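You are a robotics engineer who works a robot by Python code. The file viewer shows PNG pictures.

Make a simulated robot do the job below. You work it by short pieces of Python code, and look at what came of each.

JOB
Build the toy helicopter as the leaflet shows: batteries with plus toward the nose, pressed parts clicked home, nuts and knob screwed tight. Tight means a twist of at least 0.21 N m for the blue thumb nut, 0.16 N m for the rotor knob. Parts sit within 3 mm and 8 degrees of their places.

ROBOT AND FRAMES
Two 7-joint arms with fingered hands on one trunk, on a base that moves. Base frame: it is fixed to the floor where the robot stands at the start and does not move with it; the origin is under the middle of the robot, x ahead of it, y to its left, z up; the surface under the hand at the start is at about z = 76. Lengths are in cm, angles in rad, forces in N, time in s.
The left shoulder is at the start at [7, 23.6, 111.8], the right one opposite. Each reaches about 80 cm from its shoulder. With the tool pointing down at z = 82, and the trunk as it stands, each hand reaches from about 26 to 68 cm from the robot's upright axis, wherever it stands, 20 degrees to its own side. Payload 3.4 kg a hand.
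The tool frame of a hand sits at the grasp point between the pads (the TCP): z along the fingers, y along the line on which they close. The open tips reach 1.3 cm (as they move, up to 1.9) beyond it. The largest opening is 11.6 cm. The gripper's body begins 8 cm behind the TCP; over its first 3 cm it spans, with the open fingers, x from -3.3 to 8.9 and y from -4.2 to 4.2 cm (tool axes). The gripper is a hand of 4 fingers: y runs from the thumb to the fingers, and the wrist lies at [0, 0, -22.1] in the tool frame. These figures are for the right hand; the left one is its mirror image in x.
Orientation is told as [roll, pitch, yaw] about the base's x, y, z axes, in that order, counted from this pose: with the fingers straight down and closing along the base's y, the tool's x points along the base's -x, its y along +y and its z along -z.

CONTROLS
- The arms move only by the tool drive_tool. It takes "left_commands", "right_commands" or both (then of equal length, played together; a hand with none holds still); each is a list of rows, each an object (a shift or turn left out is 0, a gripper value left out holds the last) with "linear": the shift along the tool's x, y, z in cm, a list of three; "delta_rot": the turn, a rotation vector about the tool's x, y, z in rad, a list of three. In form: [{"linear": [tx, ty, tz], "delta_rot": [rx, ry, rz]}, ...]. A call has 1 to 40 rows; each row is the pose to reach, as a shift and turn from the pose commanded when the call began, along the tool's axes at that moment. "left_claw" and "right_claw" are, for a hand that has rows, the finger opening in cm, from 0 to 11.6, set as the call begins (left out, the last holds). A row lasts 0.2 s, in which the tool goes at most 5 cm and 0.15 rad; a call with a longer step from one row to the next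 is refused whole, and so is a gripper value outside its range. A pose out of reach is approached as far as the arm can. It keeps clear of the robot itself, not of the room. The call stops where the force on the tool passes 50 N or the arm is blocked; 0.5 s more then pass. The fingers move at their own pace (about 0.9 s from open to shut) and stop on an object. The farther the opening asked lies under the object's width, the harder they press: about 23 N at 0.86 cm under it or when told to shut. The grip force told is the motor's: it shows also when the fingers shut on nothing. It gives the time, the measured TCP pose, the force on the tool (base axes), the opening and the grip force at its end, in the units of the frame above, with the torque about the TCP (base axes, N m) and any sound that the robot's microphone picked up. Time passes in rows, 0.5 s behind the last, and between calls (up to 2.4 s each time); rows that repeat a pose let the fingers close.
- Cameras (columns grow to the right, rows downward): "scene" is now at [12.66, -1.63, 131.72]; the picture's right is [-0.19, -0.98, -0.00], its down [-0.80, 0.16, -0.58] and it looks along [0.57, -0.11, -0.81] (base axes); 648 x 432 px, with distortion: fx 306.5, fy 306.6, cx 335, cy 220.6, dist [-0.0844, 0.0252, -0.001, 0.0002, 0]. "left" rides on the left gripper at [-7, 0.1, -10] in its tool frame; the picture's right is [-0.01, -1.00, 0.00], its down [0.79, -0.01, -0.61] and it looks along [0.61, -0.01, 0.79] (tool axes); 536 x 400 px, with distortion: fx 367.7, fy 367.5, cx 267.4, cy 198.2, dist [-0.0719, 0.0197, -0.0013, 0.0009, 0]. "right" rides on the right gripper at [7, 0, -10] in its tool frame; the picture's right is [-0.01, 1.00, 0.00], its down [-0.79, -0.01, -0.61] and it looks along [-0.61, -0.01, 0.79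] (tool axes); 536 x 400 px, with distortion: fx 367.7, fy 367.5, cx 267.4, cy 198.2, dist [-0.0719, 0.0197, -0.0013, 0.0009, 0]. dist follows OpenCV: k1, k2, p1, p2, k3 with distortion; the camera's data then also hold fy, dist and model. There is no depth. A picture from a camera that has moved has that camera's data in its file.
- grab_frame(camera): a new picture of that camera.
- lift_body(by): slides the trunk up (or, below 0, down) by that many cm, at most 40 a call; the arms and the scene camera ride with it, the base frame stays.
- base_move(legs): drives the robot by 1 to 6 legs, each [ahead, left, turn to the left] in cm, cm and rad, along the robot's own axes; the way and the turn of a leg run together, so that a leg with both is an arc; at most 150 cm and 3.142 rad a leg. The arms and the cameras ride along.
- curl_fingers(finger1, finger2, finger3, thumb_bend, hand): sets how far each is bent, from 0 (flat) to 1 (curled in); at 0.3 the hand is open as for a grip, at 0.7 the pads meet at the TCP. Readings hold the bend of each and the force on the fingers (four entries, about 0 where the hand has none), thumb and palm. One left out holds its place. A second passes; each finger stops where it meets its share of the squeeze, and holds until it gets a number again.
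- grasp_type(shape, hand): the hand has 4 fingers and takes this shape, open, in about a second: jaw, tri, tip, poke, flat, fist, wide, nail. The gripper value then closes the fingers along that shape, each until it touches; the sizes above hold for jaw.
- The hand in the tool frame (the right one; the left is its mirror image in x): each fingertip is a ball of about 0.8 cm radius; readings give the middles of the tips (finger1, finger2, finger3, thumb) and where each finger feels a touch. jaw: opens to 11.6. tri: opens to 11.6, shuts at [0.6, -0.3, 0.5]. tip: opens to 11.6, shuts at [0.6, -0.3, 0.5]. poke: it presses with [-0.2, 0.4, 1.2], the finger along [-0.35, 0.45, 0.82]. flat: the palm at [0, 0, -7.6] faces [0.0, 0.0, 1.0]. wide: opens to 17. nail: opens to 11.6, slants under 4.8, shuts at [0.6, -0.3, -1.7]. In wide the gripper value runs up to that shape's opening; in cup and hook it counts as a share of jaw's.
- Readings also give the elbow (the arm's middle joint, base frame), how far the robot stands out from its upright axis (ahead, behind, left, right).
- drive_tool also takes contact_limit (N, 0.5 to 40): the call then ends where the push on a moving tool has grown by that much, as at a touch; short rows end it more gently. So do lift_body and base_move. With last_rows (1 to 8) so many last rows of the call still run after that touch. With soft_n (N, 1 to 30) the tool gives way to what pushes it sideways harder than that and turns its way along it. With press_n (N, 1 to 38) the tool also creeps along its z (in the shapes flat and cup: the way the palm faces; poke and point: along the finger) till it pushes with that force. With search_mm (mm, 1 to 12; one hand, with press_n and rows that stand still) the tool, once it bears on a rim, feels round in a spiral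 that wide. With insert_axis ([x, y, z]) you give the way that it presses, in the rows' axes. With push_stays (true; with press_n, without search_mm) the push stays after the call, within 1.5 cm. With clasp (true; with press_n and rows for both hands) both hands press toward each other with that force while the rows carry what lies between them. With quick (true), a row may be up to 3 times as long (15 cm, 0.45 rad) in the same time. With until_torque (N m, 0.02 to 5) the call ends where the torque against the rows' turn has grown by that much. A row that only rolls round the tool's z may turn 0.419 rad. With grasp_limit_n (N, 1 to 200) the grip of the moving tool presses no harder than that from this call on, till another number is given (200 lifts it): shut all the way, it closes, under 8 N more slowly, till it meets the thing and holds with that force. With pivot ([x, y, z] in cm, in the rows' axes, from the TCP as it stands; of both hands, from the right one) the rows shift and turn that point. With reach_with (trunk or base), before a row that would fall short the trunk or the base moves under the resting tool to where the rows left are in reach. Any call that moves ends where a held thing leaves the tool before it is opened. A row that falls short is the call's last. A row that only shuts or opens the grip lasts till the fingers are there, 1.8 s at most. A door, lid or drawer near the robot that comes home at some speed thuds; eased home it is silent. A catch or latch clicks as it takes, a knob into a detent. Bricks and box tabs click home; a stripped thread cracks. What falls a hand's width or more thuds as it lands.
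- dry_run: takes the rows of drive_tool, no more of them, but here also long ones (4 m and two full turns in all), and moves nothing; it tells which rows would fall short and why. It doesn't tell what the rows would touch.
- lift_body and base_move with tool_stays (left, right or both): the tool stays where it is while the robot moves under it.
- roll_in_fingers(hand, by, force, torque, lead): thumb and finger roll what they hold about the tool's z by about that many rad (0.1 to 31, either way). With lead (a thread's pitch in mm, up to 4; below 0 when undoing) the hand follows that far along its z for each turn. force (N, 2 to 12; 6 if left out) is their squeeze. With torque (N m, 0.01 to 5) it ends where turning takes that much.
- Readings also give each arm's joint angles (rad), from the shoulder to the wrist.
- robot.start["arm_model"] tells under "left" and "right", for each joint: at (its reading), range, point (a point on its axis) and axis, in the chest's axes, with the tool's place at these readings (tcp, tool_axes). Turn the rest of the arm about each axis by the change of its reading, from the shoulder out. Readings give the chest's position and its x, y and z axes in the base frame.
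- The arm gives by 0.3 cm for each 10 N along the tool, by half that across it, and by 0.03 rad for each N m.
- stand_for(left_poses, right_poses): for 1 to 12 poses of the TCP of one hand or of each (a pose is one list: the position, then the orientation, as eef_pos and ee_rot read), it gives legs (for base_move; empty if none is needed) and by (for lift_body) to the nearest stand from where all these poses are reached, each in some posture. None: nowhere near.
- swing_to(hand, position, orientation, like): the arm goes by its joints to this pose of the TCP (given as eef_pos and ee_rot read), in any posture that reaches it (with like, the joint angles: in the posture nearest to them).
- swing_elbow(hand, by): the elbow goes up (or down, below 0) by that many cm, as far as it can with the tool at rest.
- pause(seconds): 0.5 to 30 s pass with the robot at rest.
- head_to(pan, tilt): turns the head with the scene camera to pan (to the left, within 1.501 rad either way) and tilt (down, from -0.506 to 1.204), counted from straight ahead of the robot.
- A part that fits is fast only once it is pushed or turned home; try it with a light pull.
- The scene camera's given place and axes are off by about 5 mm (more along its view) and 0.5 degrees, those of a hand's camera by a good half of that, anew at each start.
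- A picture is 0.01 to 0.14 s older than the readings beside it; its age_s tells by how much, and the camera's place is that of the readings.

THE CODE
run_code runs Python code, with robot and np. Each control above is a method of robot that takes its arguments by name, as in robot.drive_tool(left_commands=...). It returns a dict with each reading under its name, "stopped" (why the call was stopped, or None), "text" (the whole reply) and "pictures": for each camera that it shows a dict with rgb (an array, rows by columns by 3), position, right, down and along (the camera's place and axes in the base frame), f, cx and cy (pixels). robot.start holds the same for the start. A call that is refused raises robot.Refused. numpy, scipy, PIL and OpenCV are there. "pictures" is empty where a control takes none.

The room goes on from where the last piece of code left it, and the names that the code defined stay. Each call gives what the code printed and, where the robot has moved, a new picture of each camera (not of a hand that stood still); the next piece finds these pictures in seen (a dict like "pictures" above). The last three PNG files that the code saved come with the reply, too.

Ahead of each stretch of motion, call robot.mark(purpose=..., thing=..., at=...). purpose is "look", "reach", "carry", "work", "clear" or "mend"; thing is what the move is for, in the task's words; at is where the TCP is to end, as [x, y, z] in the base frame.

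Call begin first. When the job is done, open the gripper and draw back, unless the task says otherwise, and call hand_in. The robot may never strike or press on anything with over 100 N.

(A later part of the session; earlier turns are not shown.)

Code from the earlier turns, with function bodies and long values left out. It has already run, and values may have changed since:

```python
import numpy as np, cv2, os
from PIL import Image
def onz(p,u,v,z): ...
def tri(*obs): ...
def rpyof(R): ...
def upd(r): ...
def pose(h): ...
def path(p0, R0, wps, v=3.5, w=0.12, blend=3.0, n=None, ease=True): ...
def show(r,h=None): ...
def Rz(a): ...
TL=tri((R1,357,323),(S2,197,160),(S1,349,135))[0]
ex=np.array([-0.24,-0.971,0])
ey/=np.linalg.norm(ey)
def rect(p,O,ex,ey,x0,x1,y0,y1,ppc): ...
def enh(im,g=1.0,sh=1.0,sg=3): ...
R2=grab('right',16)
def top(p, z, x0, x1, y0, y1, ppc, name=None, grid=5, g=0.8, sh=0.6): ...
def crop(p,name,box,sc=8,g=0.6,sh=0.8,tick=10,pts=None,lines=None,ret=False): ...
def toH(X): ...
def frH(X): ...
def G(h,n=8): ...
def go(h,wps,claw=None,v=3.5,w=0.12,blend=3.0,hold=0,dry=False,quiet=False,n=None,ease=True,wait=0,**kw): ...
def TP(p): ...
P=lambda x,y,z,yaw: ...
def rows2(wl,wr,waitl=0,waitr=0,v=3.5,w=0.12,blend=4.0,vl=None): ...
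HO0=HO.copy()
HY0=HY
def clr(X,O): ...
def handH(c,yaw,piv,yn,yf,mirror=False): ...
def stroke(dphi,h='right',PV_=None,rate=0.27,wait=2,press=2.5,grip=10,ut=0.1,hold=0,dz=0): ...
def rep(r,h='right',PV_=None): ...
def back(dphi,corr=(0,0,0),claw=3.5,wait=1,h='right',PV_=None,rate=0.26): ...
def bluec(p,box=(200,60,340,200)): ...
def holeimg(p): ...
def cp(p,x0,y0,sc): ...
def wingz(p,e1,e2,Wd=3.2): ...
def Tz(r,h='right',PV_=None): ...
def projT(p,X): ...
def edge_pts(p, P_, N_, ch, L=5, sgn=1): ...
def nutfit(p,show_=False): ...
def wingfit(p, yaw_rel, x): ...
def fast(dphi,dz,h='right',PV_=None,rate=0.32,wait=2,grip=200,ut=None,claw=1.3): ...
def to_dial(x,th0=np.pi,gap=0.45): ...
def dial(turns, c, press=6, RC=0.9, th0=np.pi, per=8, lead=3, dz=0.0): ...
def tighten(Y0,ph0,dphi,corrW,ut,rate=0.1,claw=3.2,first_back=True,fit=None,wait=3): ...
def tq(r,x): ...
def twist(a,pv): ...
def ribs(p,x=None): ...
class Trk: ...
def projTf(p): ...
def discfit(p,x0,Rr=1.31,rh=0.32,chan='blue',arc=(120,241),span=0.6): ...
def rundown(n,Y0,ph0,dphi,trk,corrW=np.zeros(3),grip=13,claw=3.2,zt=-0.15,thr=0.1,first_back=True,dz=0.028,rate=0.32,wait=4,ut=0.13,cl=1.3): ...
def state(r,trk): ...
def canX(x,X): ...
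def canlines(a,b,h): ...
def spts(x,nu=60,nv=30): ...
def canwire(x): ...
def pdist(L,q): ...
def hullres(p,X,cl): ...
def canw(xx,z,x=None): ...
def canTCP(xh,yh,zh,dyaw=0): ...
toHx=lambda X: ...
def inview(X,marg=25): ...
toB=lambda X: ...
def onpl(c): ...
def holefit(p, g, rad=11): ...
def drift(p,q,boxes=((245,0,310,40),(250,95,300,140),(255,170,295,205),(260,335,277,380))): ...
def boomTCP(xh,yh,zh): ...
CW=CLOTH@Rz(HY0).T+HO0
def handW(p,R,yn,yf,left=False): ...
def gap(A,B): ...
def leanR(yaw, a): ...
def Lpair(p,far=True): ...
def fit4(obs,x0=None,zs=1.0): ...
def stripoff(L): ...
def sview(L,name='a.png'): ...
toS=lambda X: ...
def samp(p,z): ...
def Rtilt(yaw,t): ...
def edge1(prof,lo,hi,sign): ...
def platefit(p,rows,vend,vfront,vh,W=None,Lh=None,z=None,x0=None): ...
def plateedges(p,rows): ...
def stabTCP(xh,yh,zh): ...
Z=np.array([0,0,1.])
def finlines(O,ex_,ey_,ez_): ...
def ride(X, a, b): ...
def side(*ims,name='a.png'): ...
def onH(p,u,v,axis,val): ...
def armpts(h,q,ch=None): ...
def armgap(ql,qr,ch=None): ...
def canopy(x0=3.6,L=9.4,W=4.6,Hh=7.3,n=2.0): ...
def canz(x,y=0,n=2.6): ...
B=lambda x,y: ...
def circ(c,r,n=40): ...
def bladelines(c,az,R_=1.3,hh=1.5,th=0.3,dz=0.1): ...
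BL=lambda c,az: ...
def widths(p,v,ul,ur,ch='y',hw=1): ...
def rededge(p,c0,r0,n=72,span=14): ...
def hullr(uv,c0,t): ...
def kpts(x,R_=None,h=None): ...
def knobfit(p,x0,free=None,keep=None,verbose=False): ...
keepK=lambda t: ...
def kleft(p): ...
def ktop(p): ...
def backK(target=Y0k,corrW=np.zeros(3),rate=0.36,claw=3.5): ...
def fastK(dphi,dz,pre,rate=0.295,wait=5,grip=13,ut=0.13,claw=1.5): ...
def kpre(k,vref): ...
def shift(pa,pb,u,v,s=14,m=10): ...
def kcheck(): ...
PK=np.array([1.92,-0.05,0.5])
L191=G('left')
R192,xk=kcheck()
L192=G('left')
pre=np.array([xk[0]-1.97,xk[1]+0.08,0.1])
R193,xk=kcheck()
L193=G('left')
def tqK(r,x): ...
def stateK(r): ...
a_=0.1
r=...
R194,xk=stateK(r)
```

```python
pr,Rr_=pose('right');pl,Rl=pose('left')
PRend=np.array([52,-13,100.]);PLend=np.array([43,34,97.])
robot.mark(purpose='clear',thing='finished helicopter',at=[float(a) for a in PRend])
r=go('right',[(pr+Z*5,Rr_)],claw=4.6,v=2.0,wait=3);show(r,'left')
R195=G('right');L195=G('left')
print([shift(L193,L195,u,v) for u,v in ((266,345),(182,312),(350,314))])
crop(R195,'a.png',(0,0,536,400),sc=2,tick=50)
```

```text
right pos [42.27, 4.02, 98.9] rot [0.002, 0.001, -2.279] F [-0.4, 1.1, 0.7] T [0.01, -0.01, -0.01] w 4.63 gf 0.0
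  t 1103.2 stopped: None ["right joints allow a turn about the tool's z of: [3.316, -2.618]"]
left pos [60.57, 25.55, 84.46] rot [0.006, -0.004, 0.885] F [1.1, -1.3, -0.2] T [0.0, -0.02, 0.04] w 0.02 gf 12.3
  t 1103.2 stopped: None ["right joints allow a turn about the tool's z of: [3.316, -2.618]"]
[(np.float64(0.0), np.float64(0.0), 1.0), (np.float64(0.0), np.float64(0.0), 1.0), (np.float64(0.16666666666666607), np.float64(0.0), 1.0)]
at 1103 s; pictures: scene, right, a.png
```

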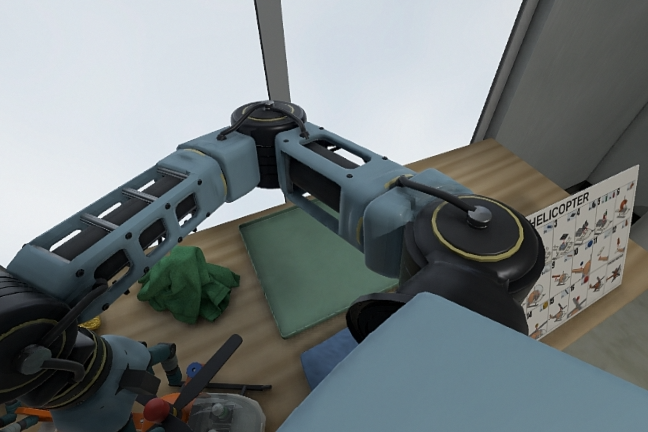

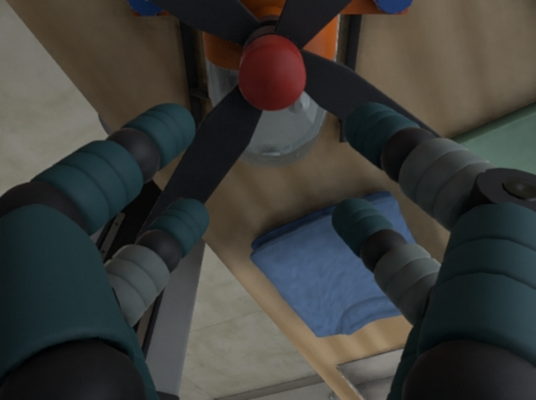

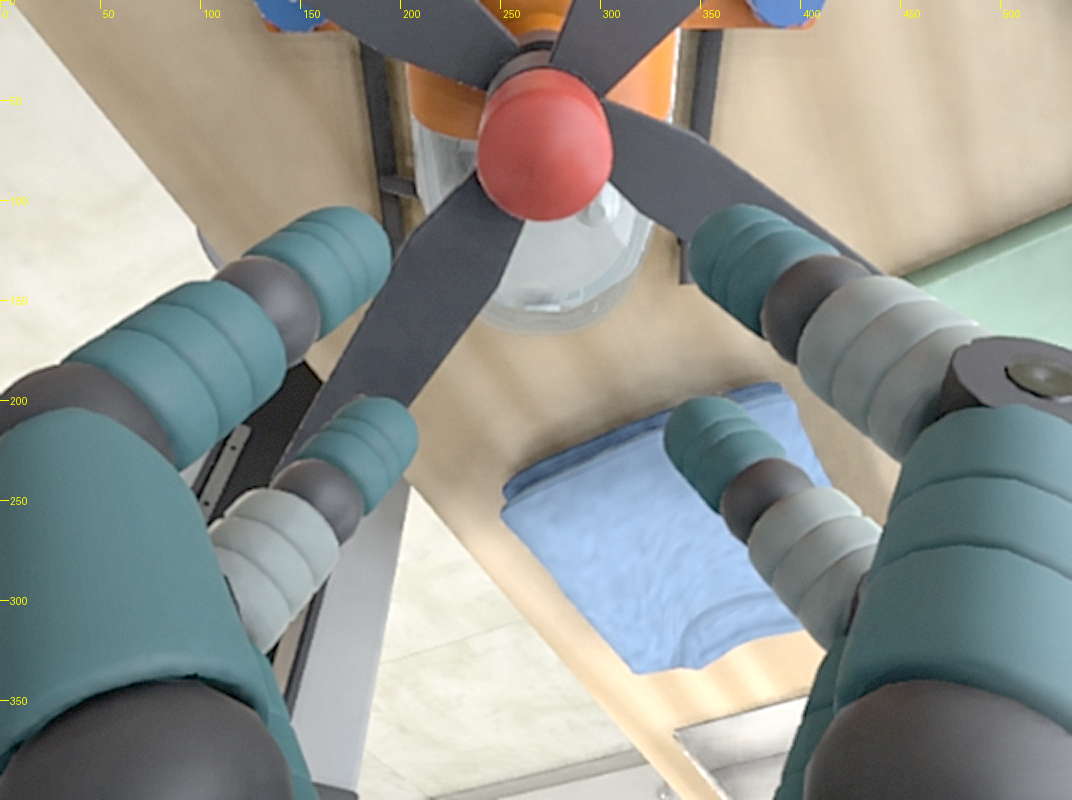

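```python
a=onz(R195,186,60,76.7);b=onz(R195,197,120,76.7);c=onz(R195,353,20,76.7);d=onz(R195,343,135,76.7)
print('skids',np.arctan2(*(b-a)[1::-1]),np.arctan2(*(d-c)[1::-1]))
p1=onH(L195,267.5,351,2,2.45);p2=onH(L195,272.5,245,2,6.65);dd=frH(p1)-frH(p2);print('tail',np.arctan2(dd[1],dd[0]),p1,p2)
mk=onz(R195,272,78,93.9);print(mk,toH(mk));dd=mk-frH(p2);hy=np.arctan2(dd[1],dd[0]);print(hy)
top(R195,92.15,30,54,-8,16,36,None,grid=0).save('b.png')
L_=bladelines(np.r_[mk[:2],92.25],hy+np.radians(-35),R_=1.39,hh=1.37)+[(l,(0,255,255,200)) for l in bladelines(np.r_[mk[:2],89.22],hy+np.radians(57),R_=1.39,hh=1.37)]
crop(R195,'a.png',(120,0,460,250),sc=4,lines=L_,tick=50)
im=rect(R2,TL,ex,ey,34.5,41.5,21.5,28,130);Image.fromarray(enh(im,0.8,0.6,8)).save('c.png')
```

```text
skids -2.2254322463685163 -2.2469412287963206
tail -2.260178362088448 [-9.839 -0.121  2.45 ] [-23.551  -0.037   6.65 ]
[43.532  5.481 93.9  ] [ 1.514 -0.607 14.517]
-2.2768174903790093
at 1103 s; pictures: b.png, a.png, c.png
```

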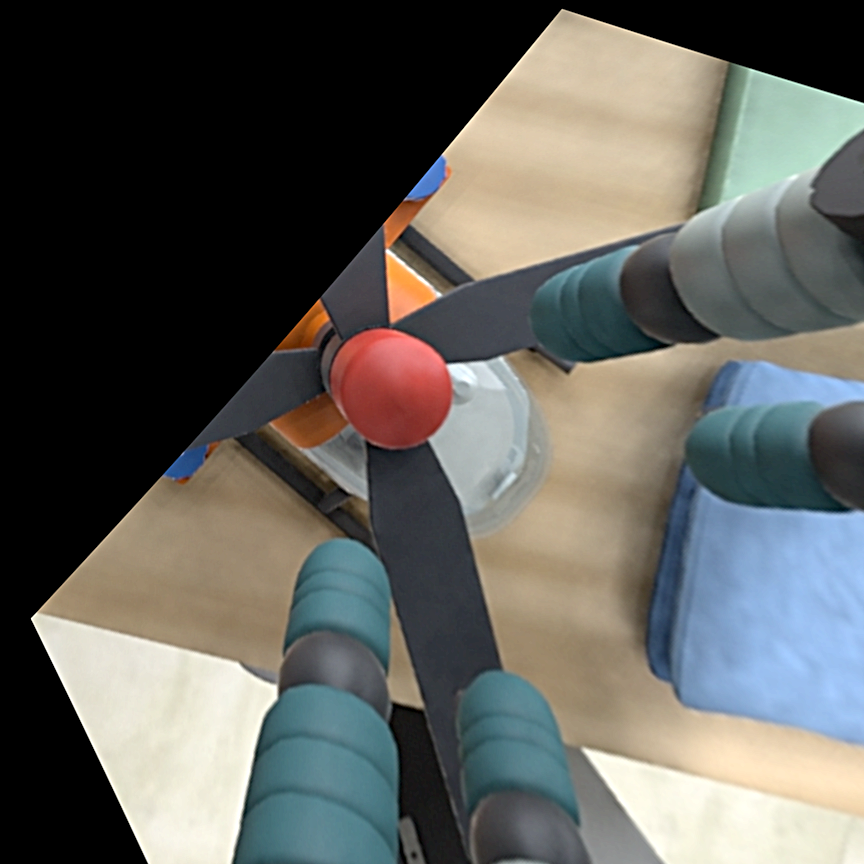

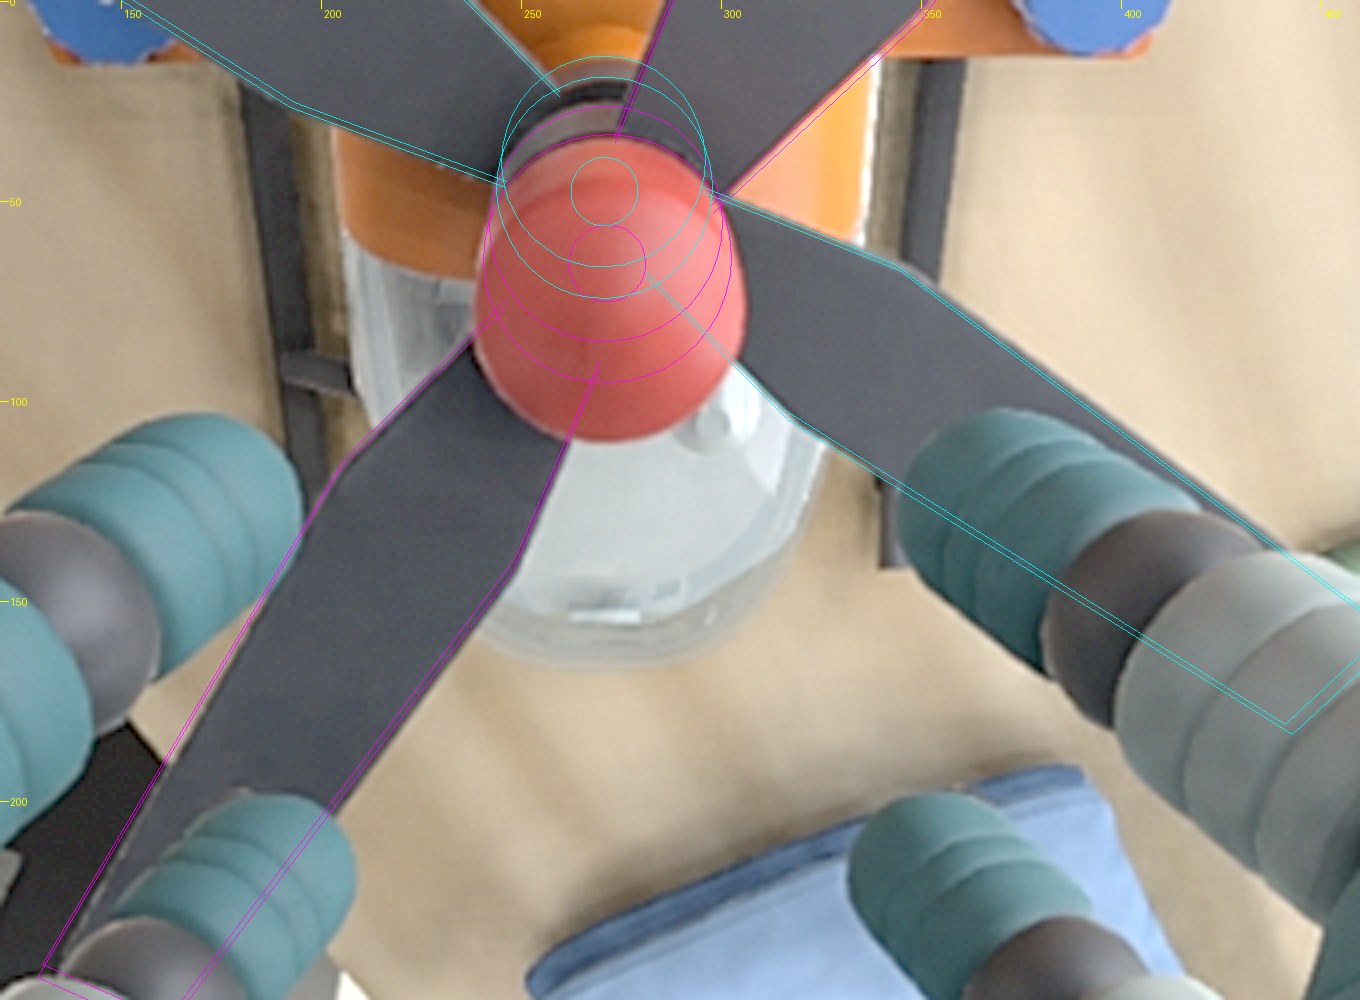

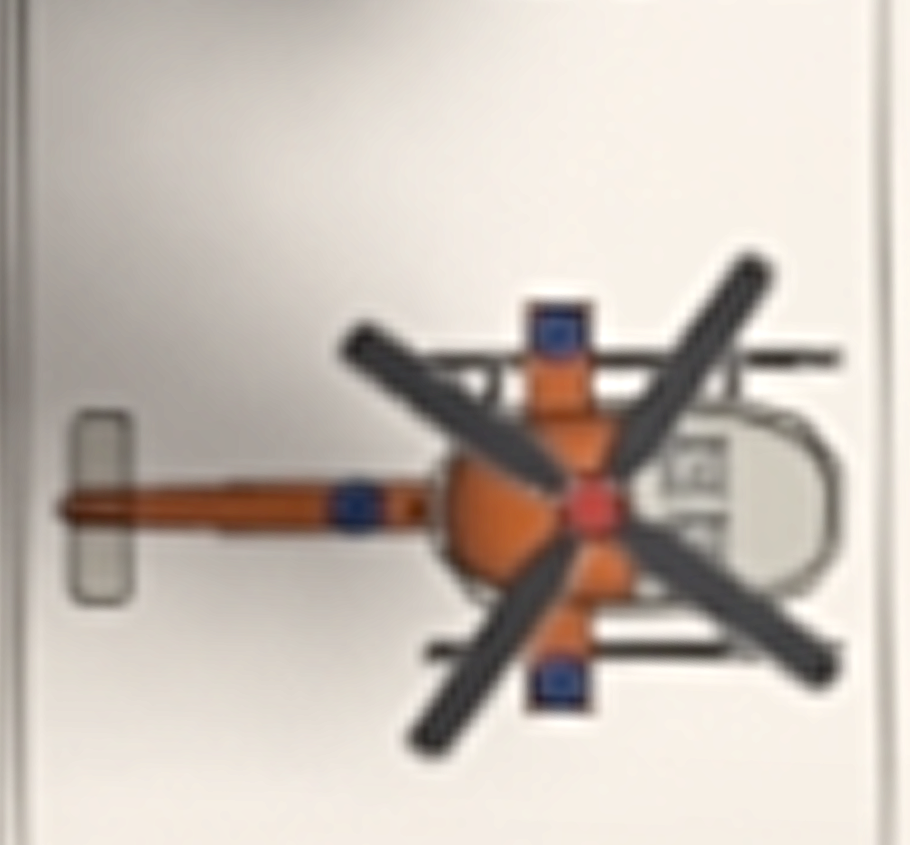

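```python
pr,Rr_=pose('right');pl,Rl=pose('left')
wl=[(pl+Z*7,Rl),P(52,33,97,1.4),P(*PLend,1.8)]
wr=[P(46,-3,100,3.3),P(*PRend,2.15)]
a=rows2(wl,wr,waitl=3,waitr=0,v=3.0,w=0.12,blend=4,vl=2.4);print(len(a['left_commands']))
psl=path(pl,Rl,wl,2.4,0.12,4);print('cloth',min(clr(handW(x_,y_,4.8,4.8,True),CW) for x_,y_ in psl))
d=robot.dry_run(**a);print(d['text'])
if d['text'].startswith('every row'):
    r=upd(robot.drive_tool(**a,right_claw=8,left_claw=8));show(r)
    R196=G('right');L196=G('left');S196=G('scene')
    crop(R196,'a.png',(60,0,480,380),sc=3,tick=0);crop(L196,'b.png',(60,100,480,400),sc=3,tick=0);crop(S196,'c.png',(0,300,330,432),sc=4,tick=0)
```

```text
17
cloth 3.434556964033094
every row is in reach
left fingertips at the last pose, as now bent (base frame): [[41.9, 35.7, 96.6], [42.6, 32.0, 96.5], [44.3, 32.4, 96.6], [43.0, 36.0, 96.6]]
right fingertips at the last pose, as now bent (base frame): [[50.4, -16.2, 99.6], [48.3, -13.1, 99.6], [53.5, -9.7, 99.5], [55.6, -12.8, 99.6]]
left pos [42.99, 34.0, 97.05] rot [-0.005, -0.001, 1.801] F [0.4, -0.2, 0.3] T [0.04, 0.01, 0.01] w 7.94 gf 0.0
right pos [52.0, -12.96, 99.93] rot [-0.002, -0.006, 2.153] F [-0.7, 0.1, 0.3] T [0.02, 0.0, -0.03] w 7.93 gf 0.0
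  t 1107.0 stopped: None ["left joints allow a turn about the tool's z of: [3.665, -2.269]", "right joints allow a turn about the tool's z of: [1.92, -3.84]"]
at 1107 s; pictures: scene, right, left, a.png, b.png, c.png
```

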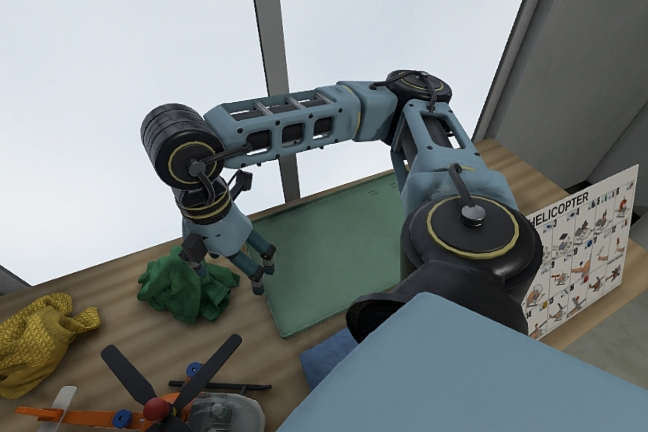

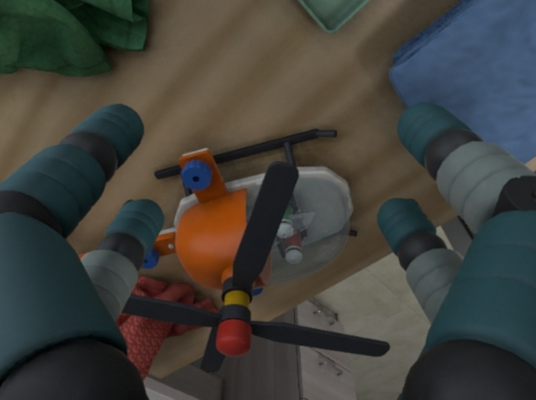

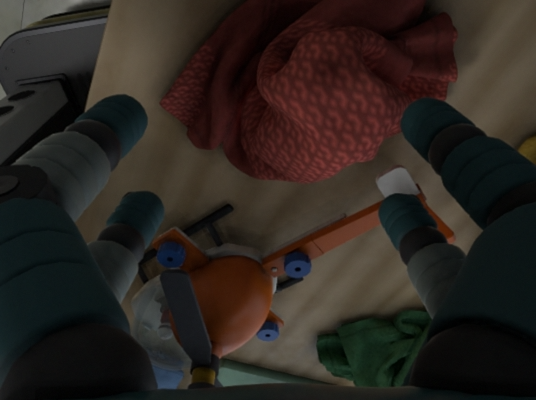

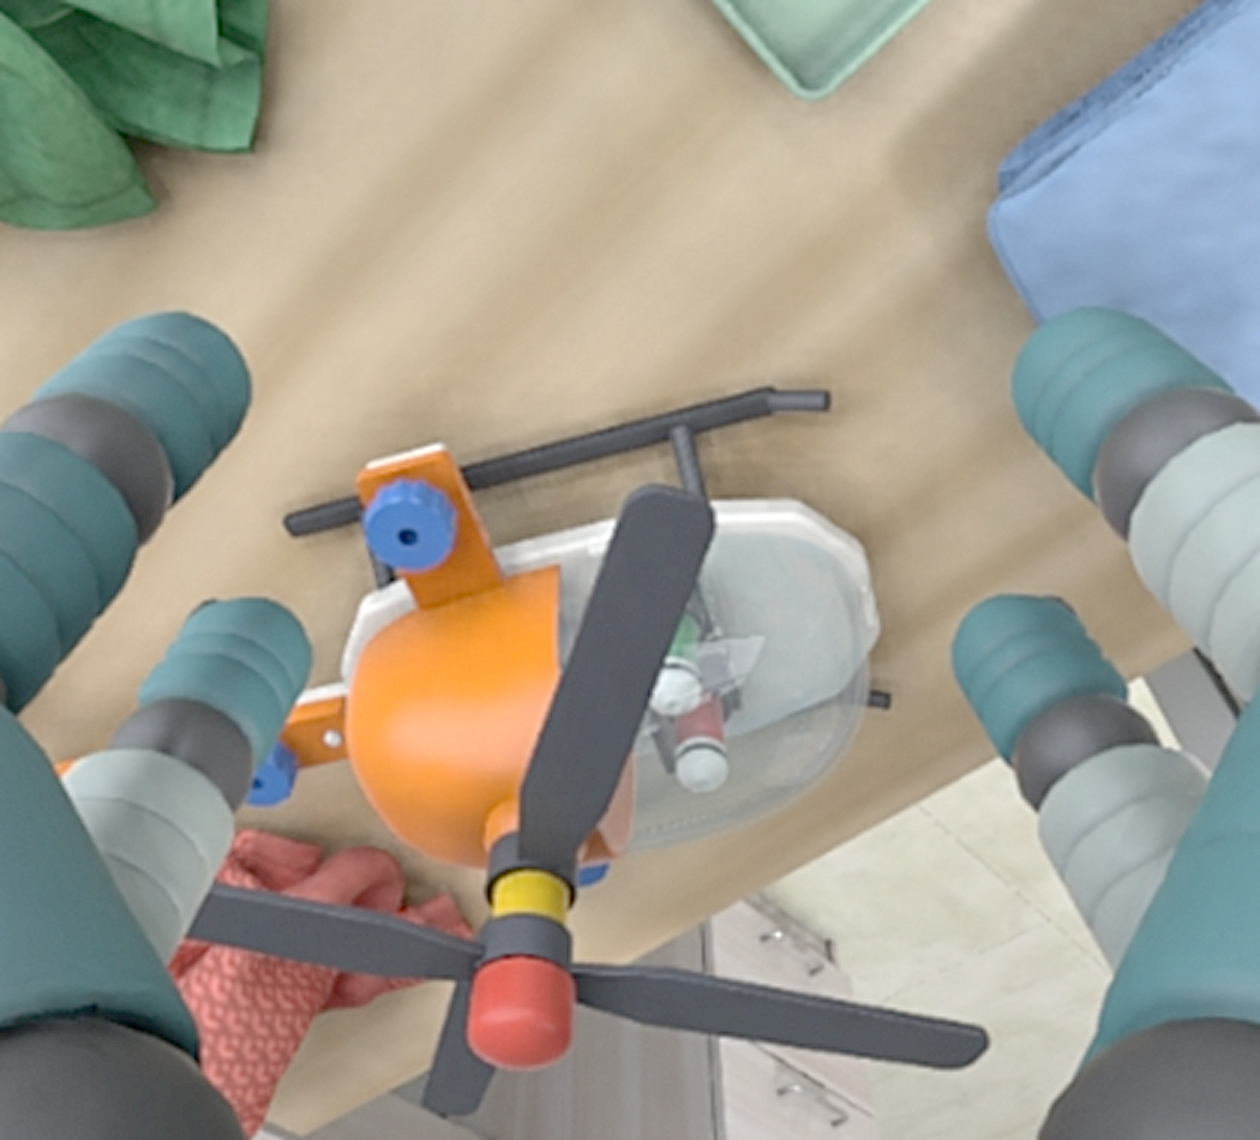

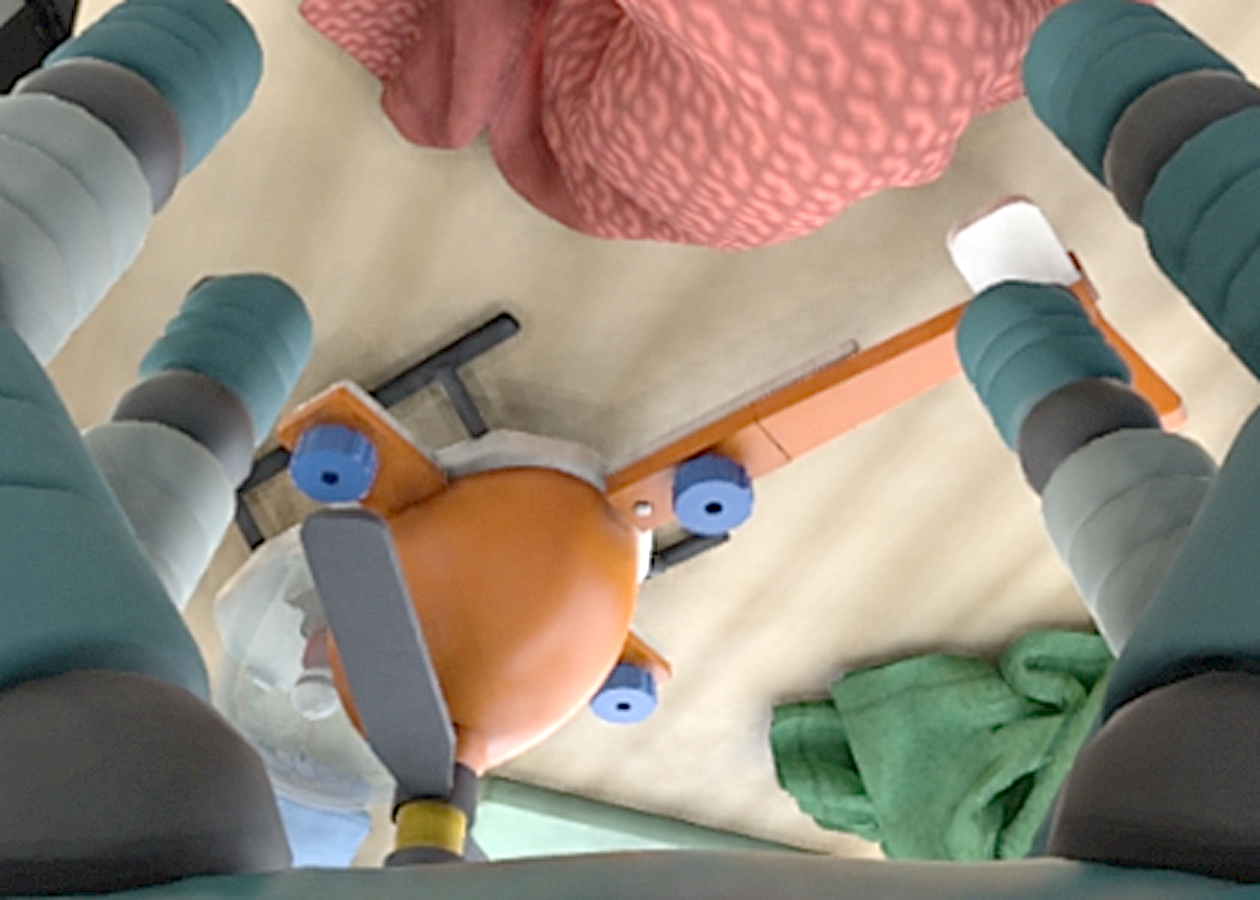

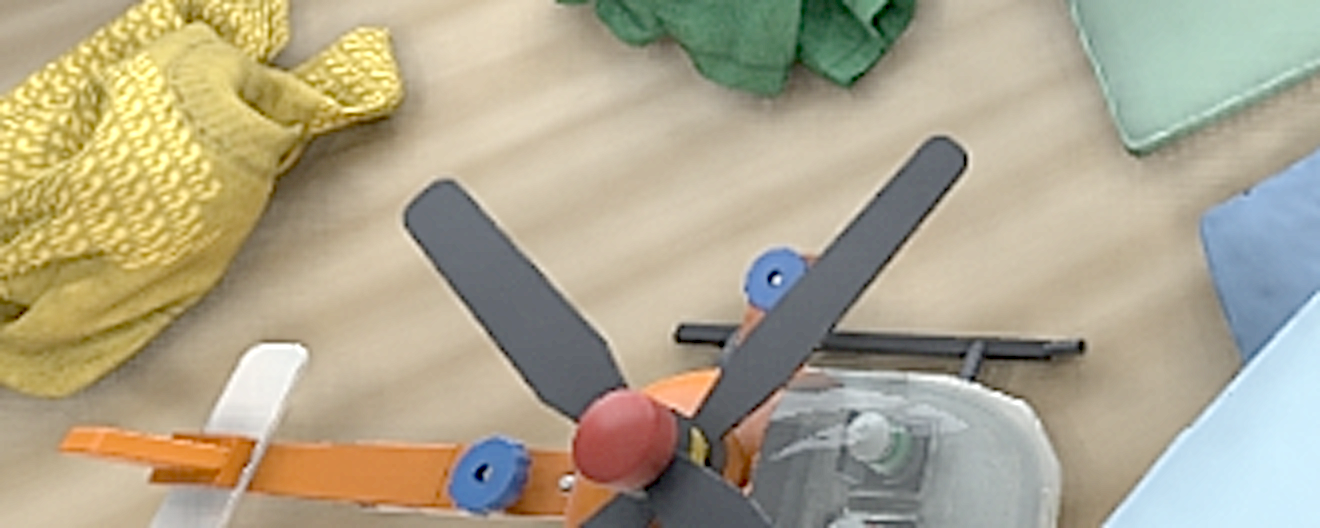

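```python
A=cp(R196,60,0,3);B=cp(L196,60,100,3)
nl,e1=tri(A(407,537),B(623,706));print('left nut',nl,e1)
nr=onz(*B(330,478),nl[2]);nt=onz(*B(712,508),nl[2]+0.55);mid=(nl+nr)/2;d=nl-nr;hy=np.arctan2(d[1],d[0])-np.pi/2
s0,s1=onz(*A(292,524),76.5),onz(*A(765,402),76.5);d=s1-s0;hy2=np.arctan2(d[1],d[0])
print('yaw',hy,hy2,'turned deg',np.degrees(hy-HY0),np.degrees(hy2-HY0),'moved',np.linalg.norm((mid-HO0)[:2]))
b0_,b1_=onz(*B(622,486),80.3),onz(*B(950,330),80.3);d=b0_-b1_;print('boom edge',np.arctan2(d[1],d[0]))
b0_,b1_=onz(*B(660,526),80.3),onz(*B(955,378),80.3);d=b0_-b1_;print('boom other edge',np.arctan2(d[1],d[0]))
```

```text
left nut [50.907  1.278 81.501] [0.09, 0.09]
yaw -2.2751285085993658 -2.283223096526422 turned deg -24.94576683858945 -25.40955256370732 moved 3.5071343606577443
boom edge -2.304089426729373
boom other edge -2.2561092730650727
at 1107 s; pictures: none, as the robot has not moved
```

Request:
hand_in()

```text
Handed in.
```

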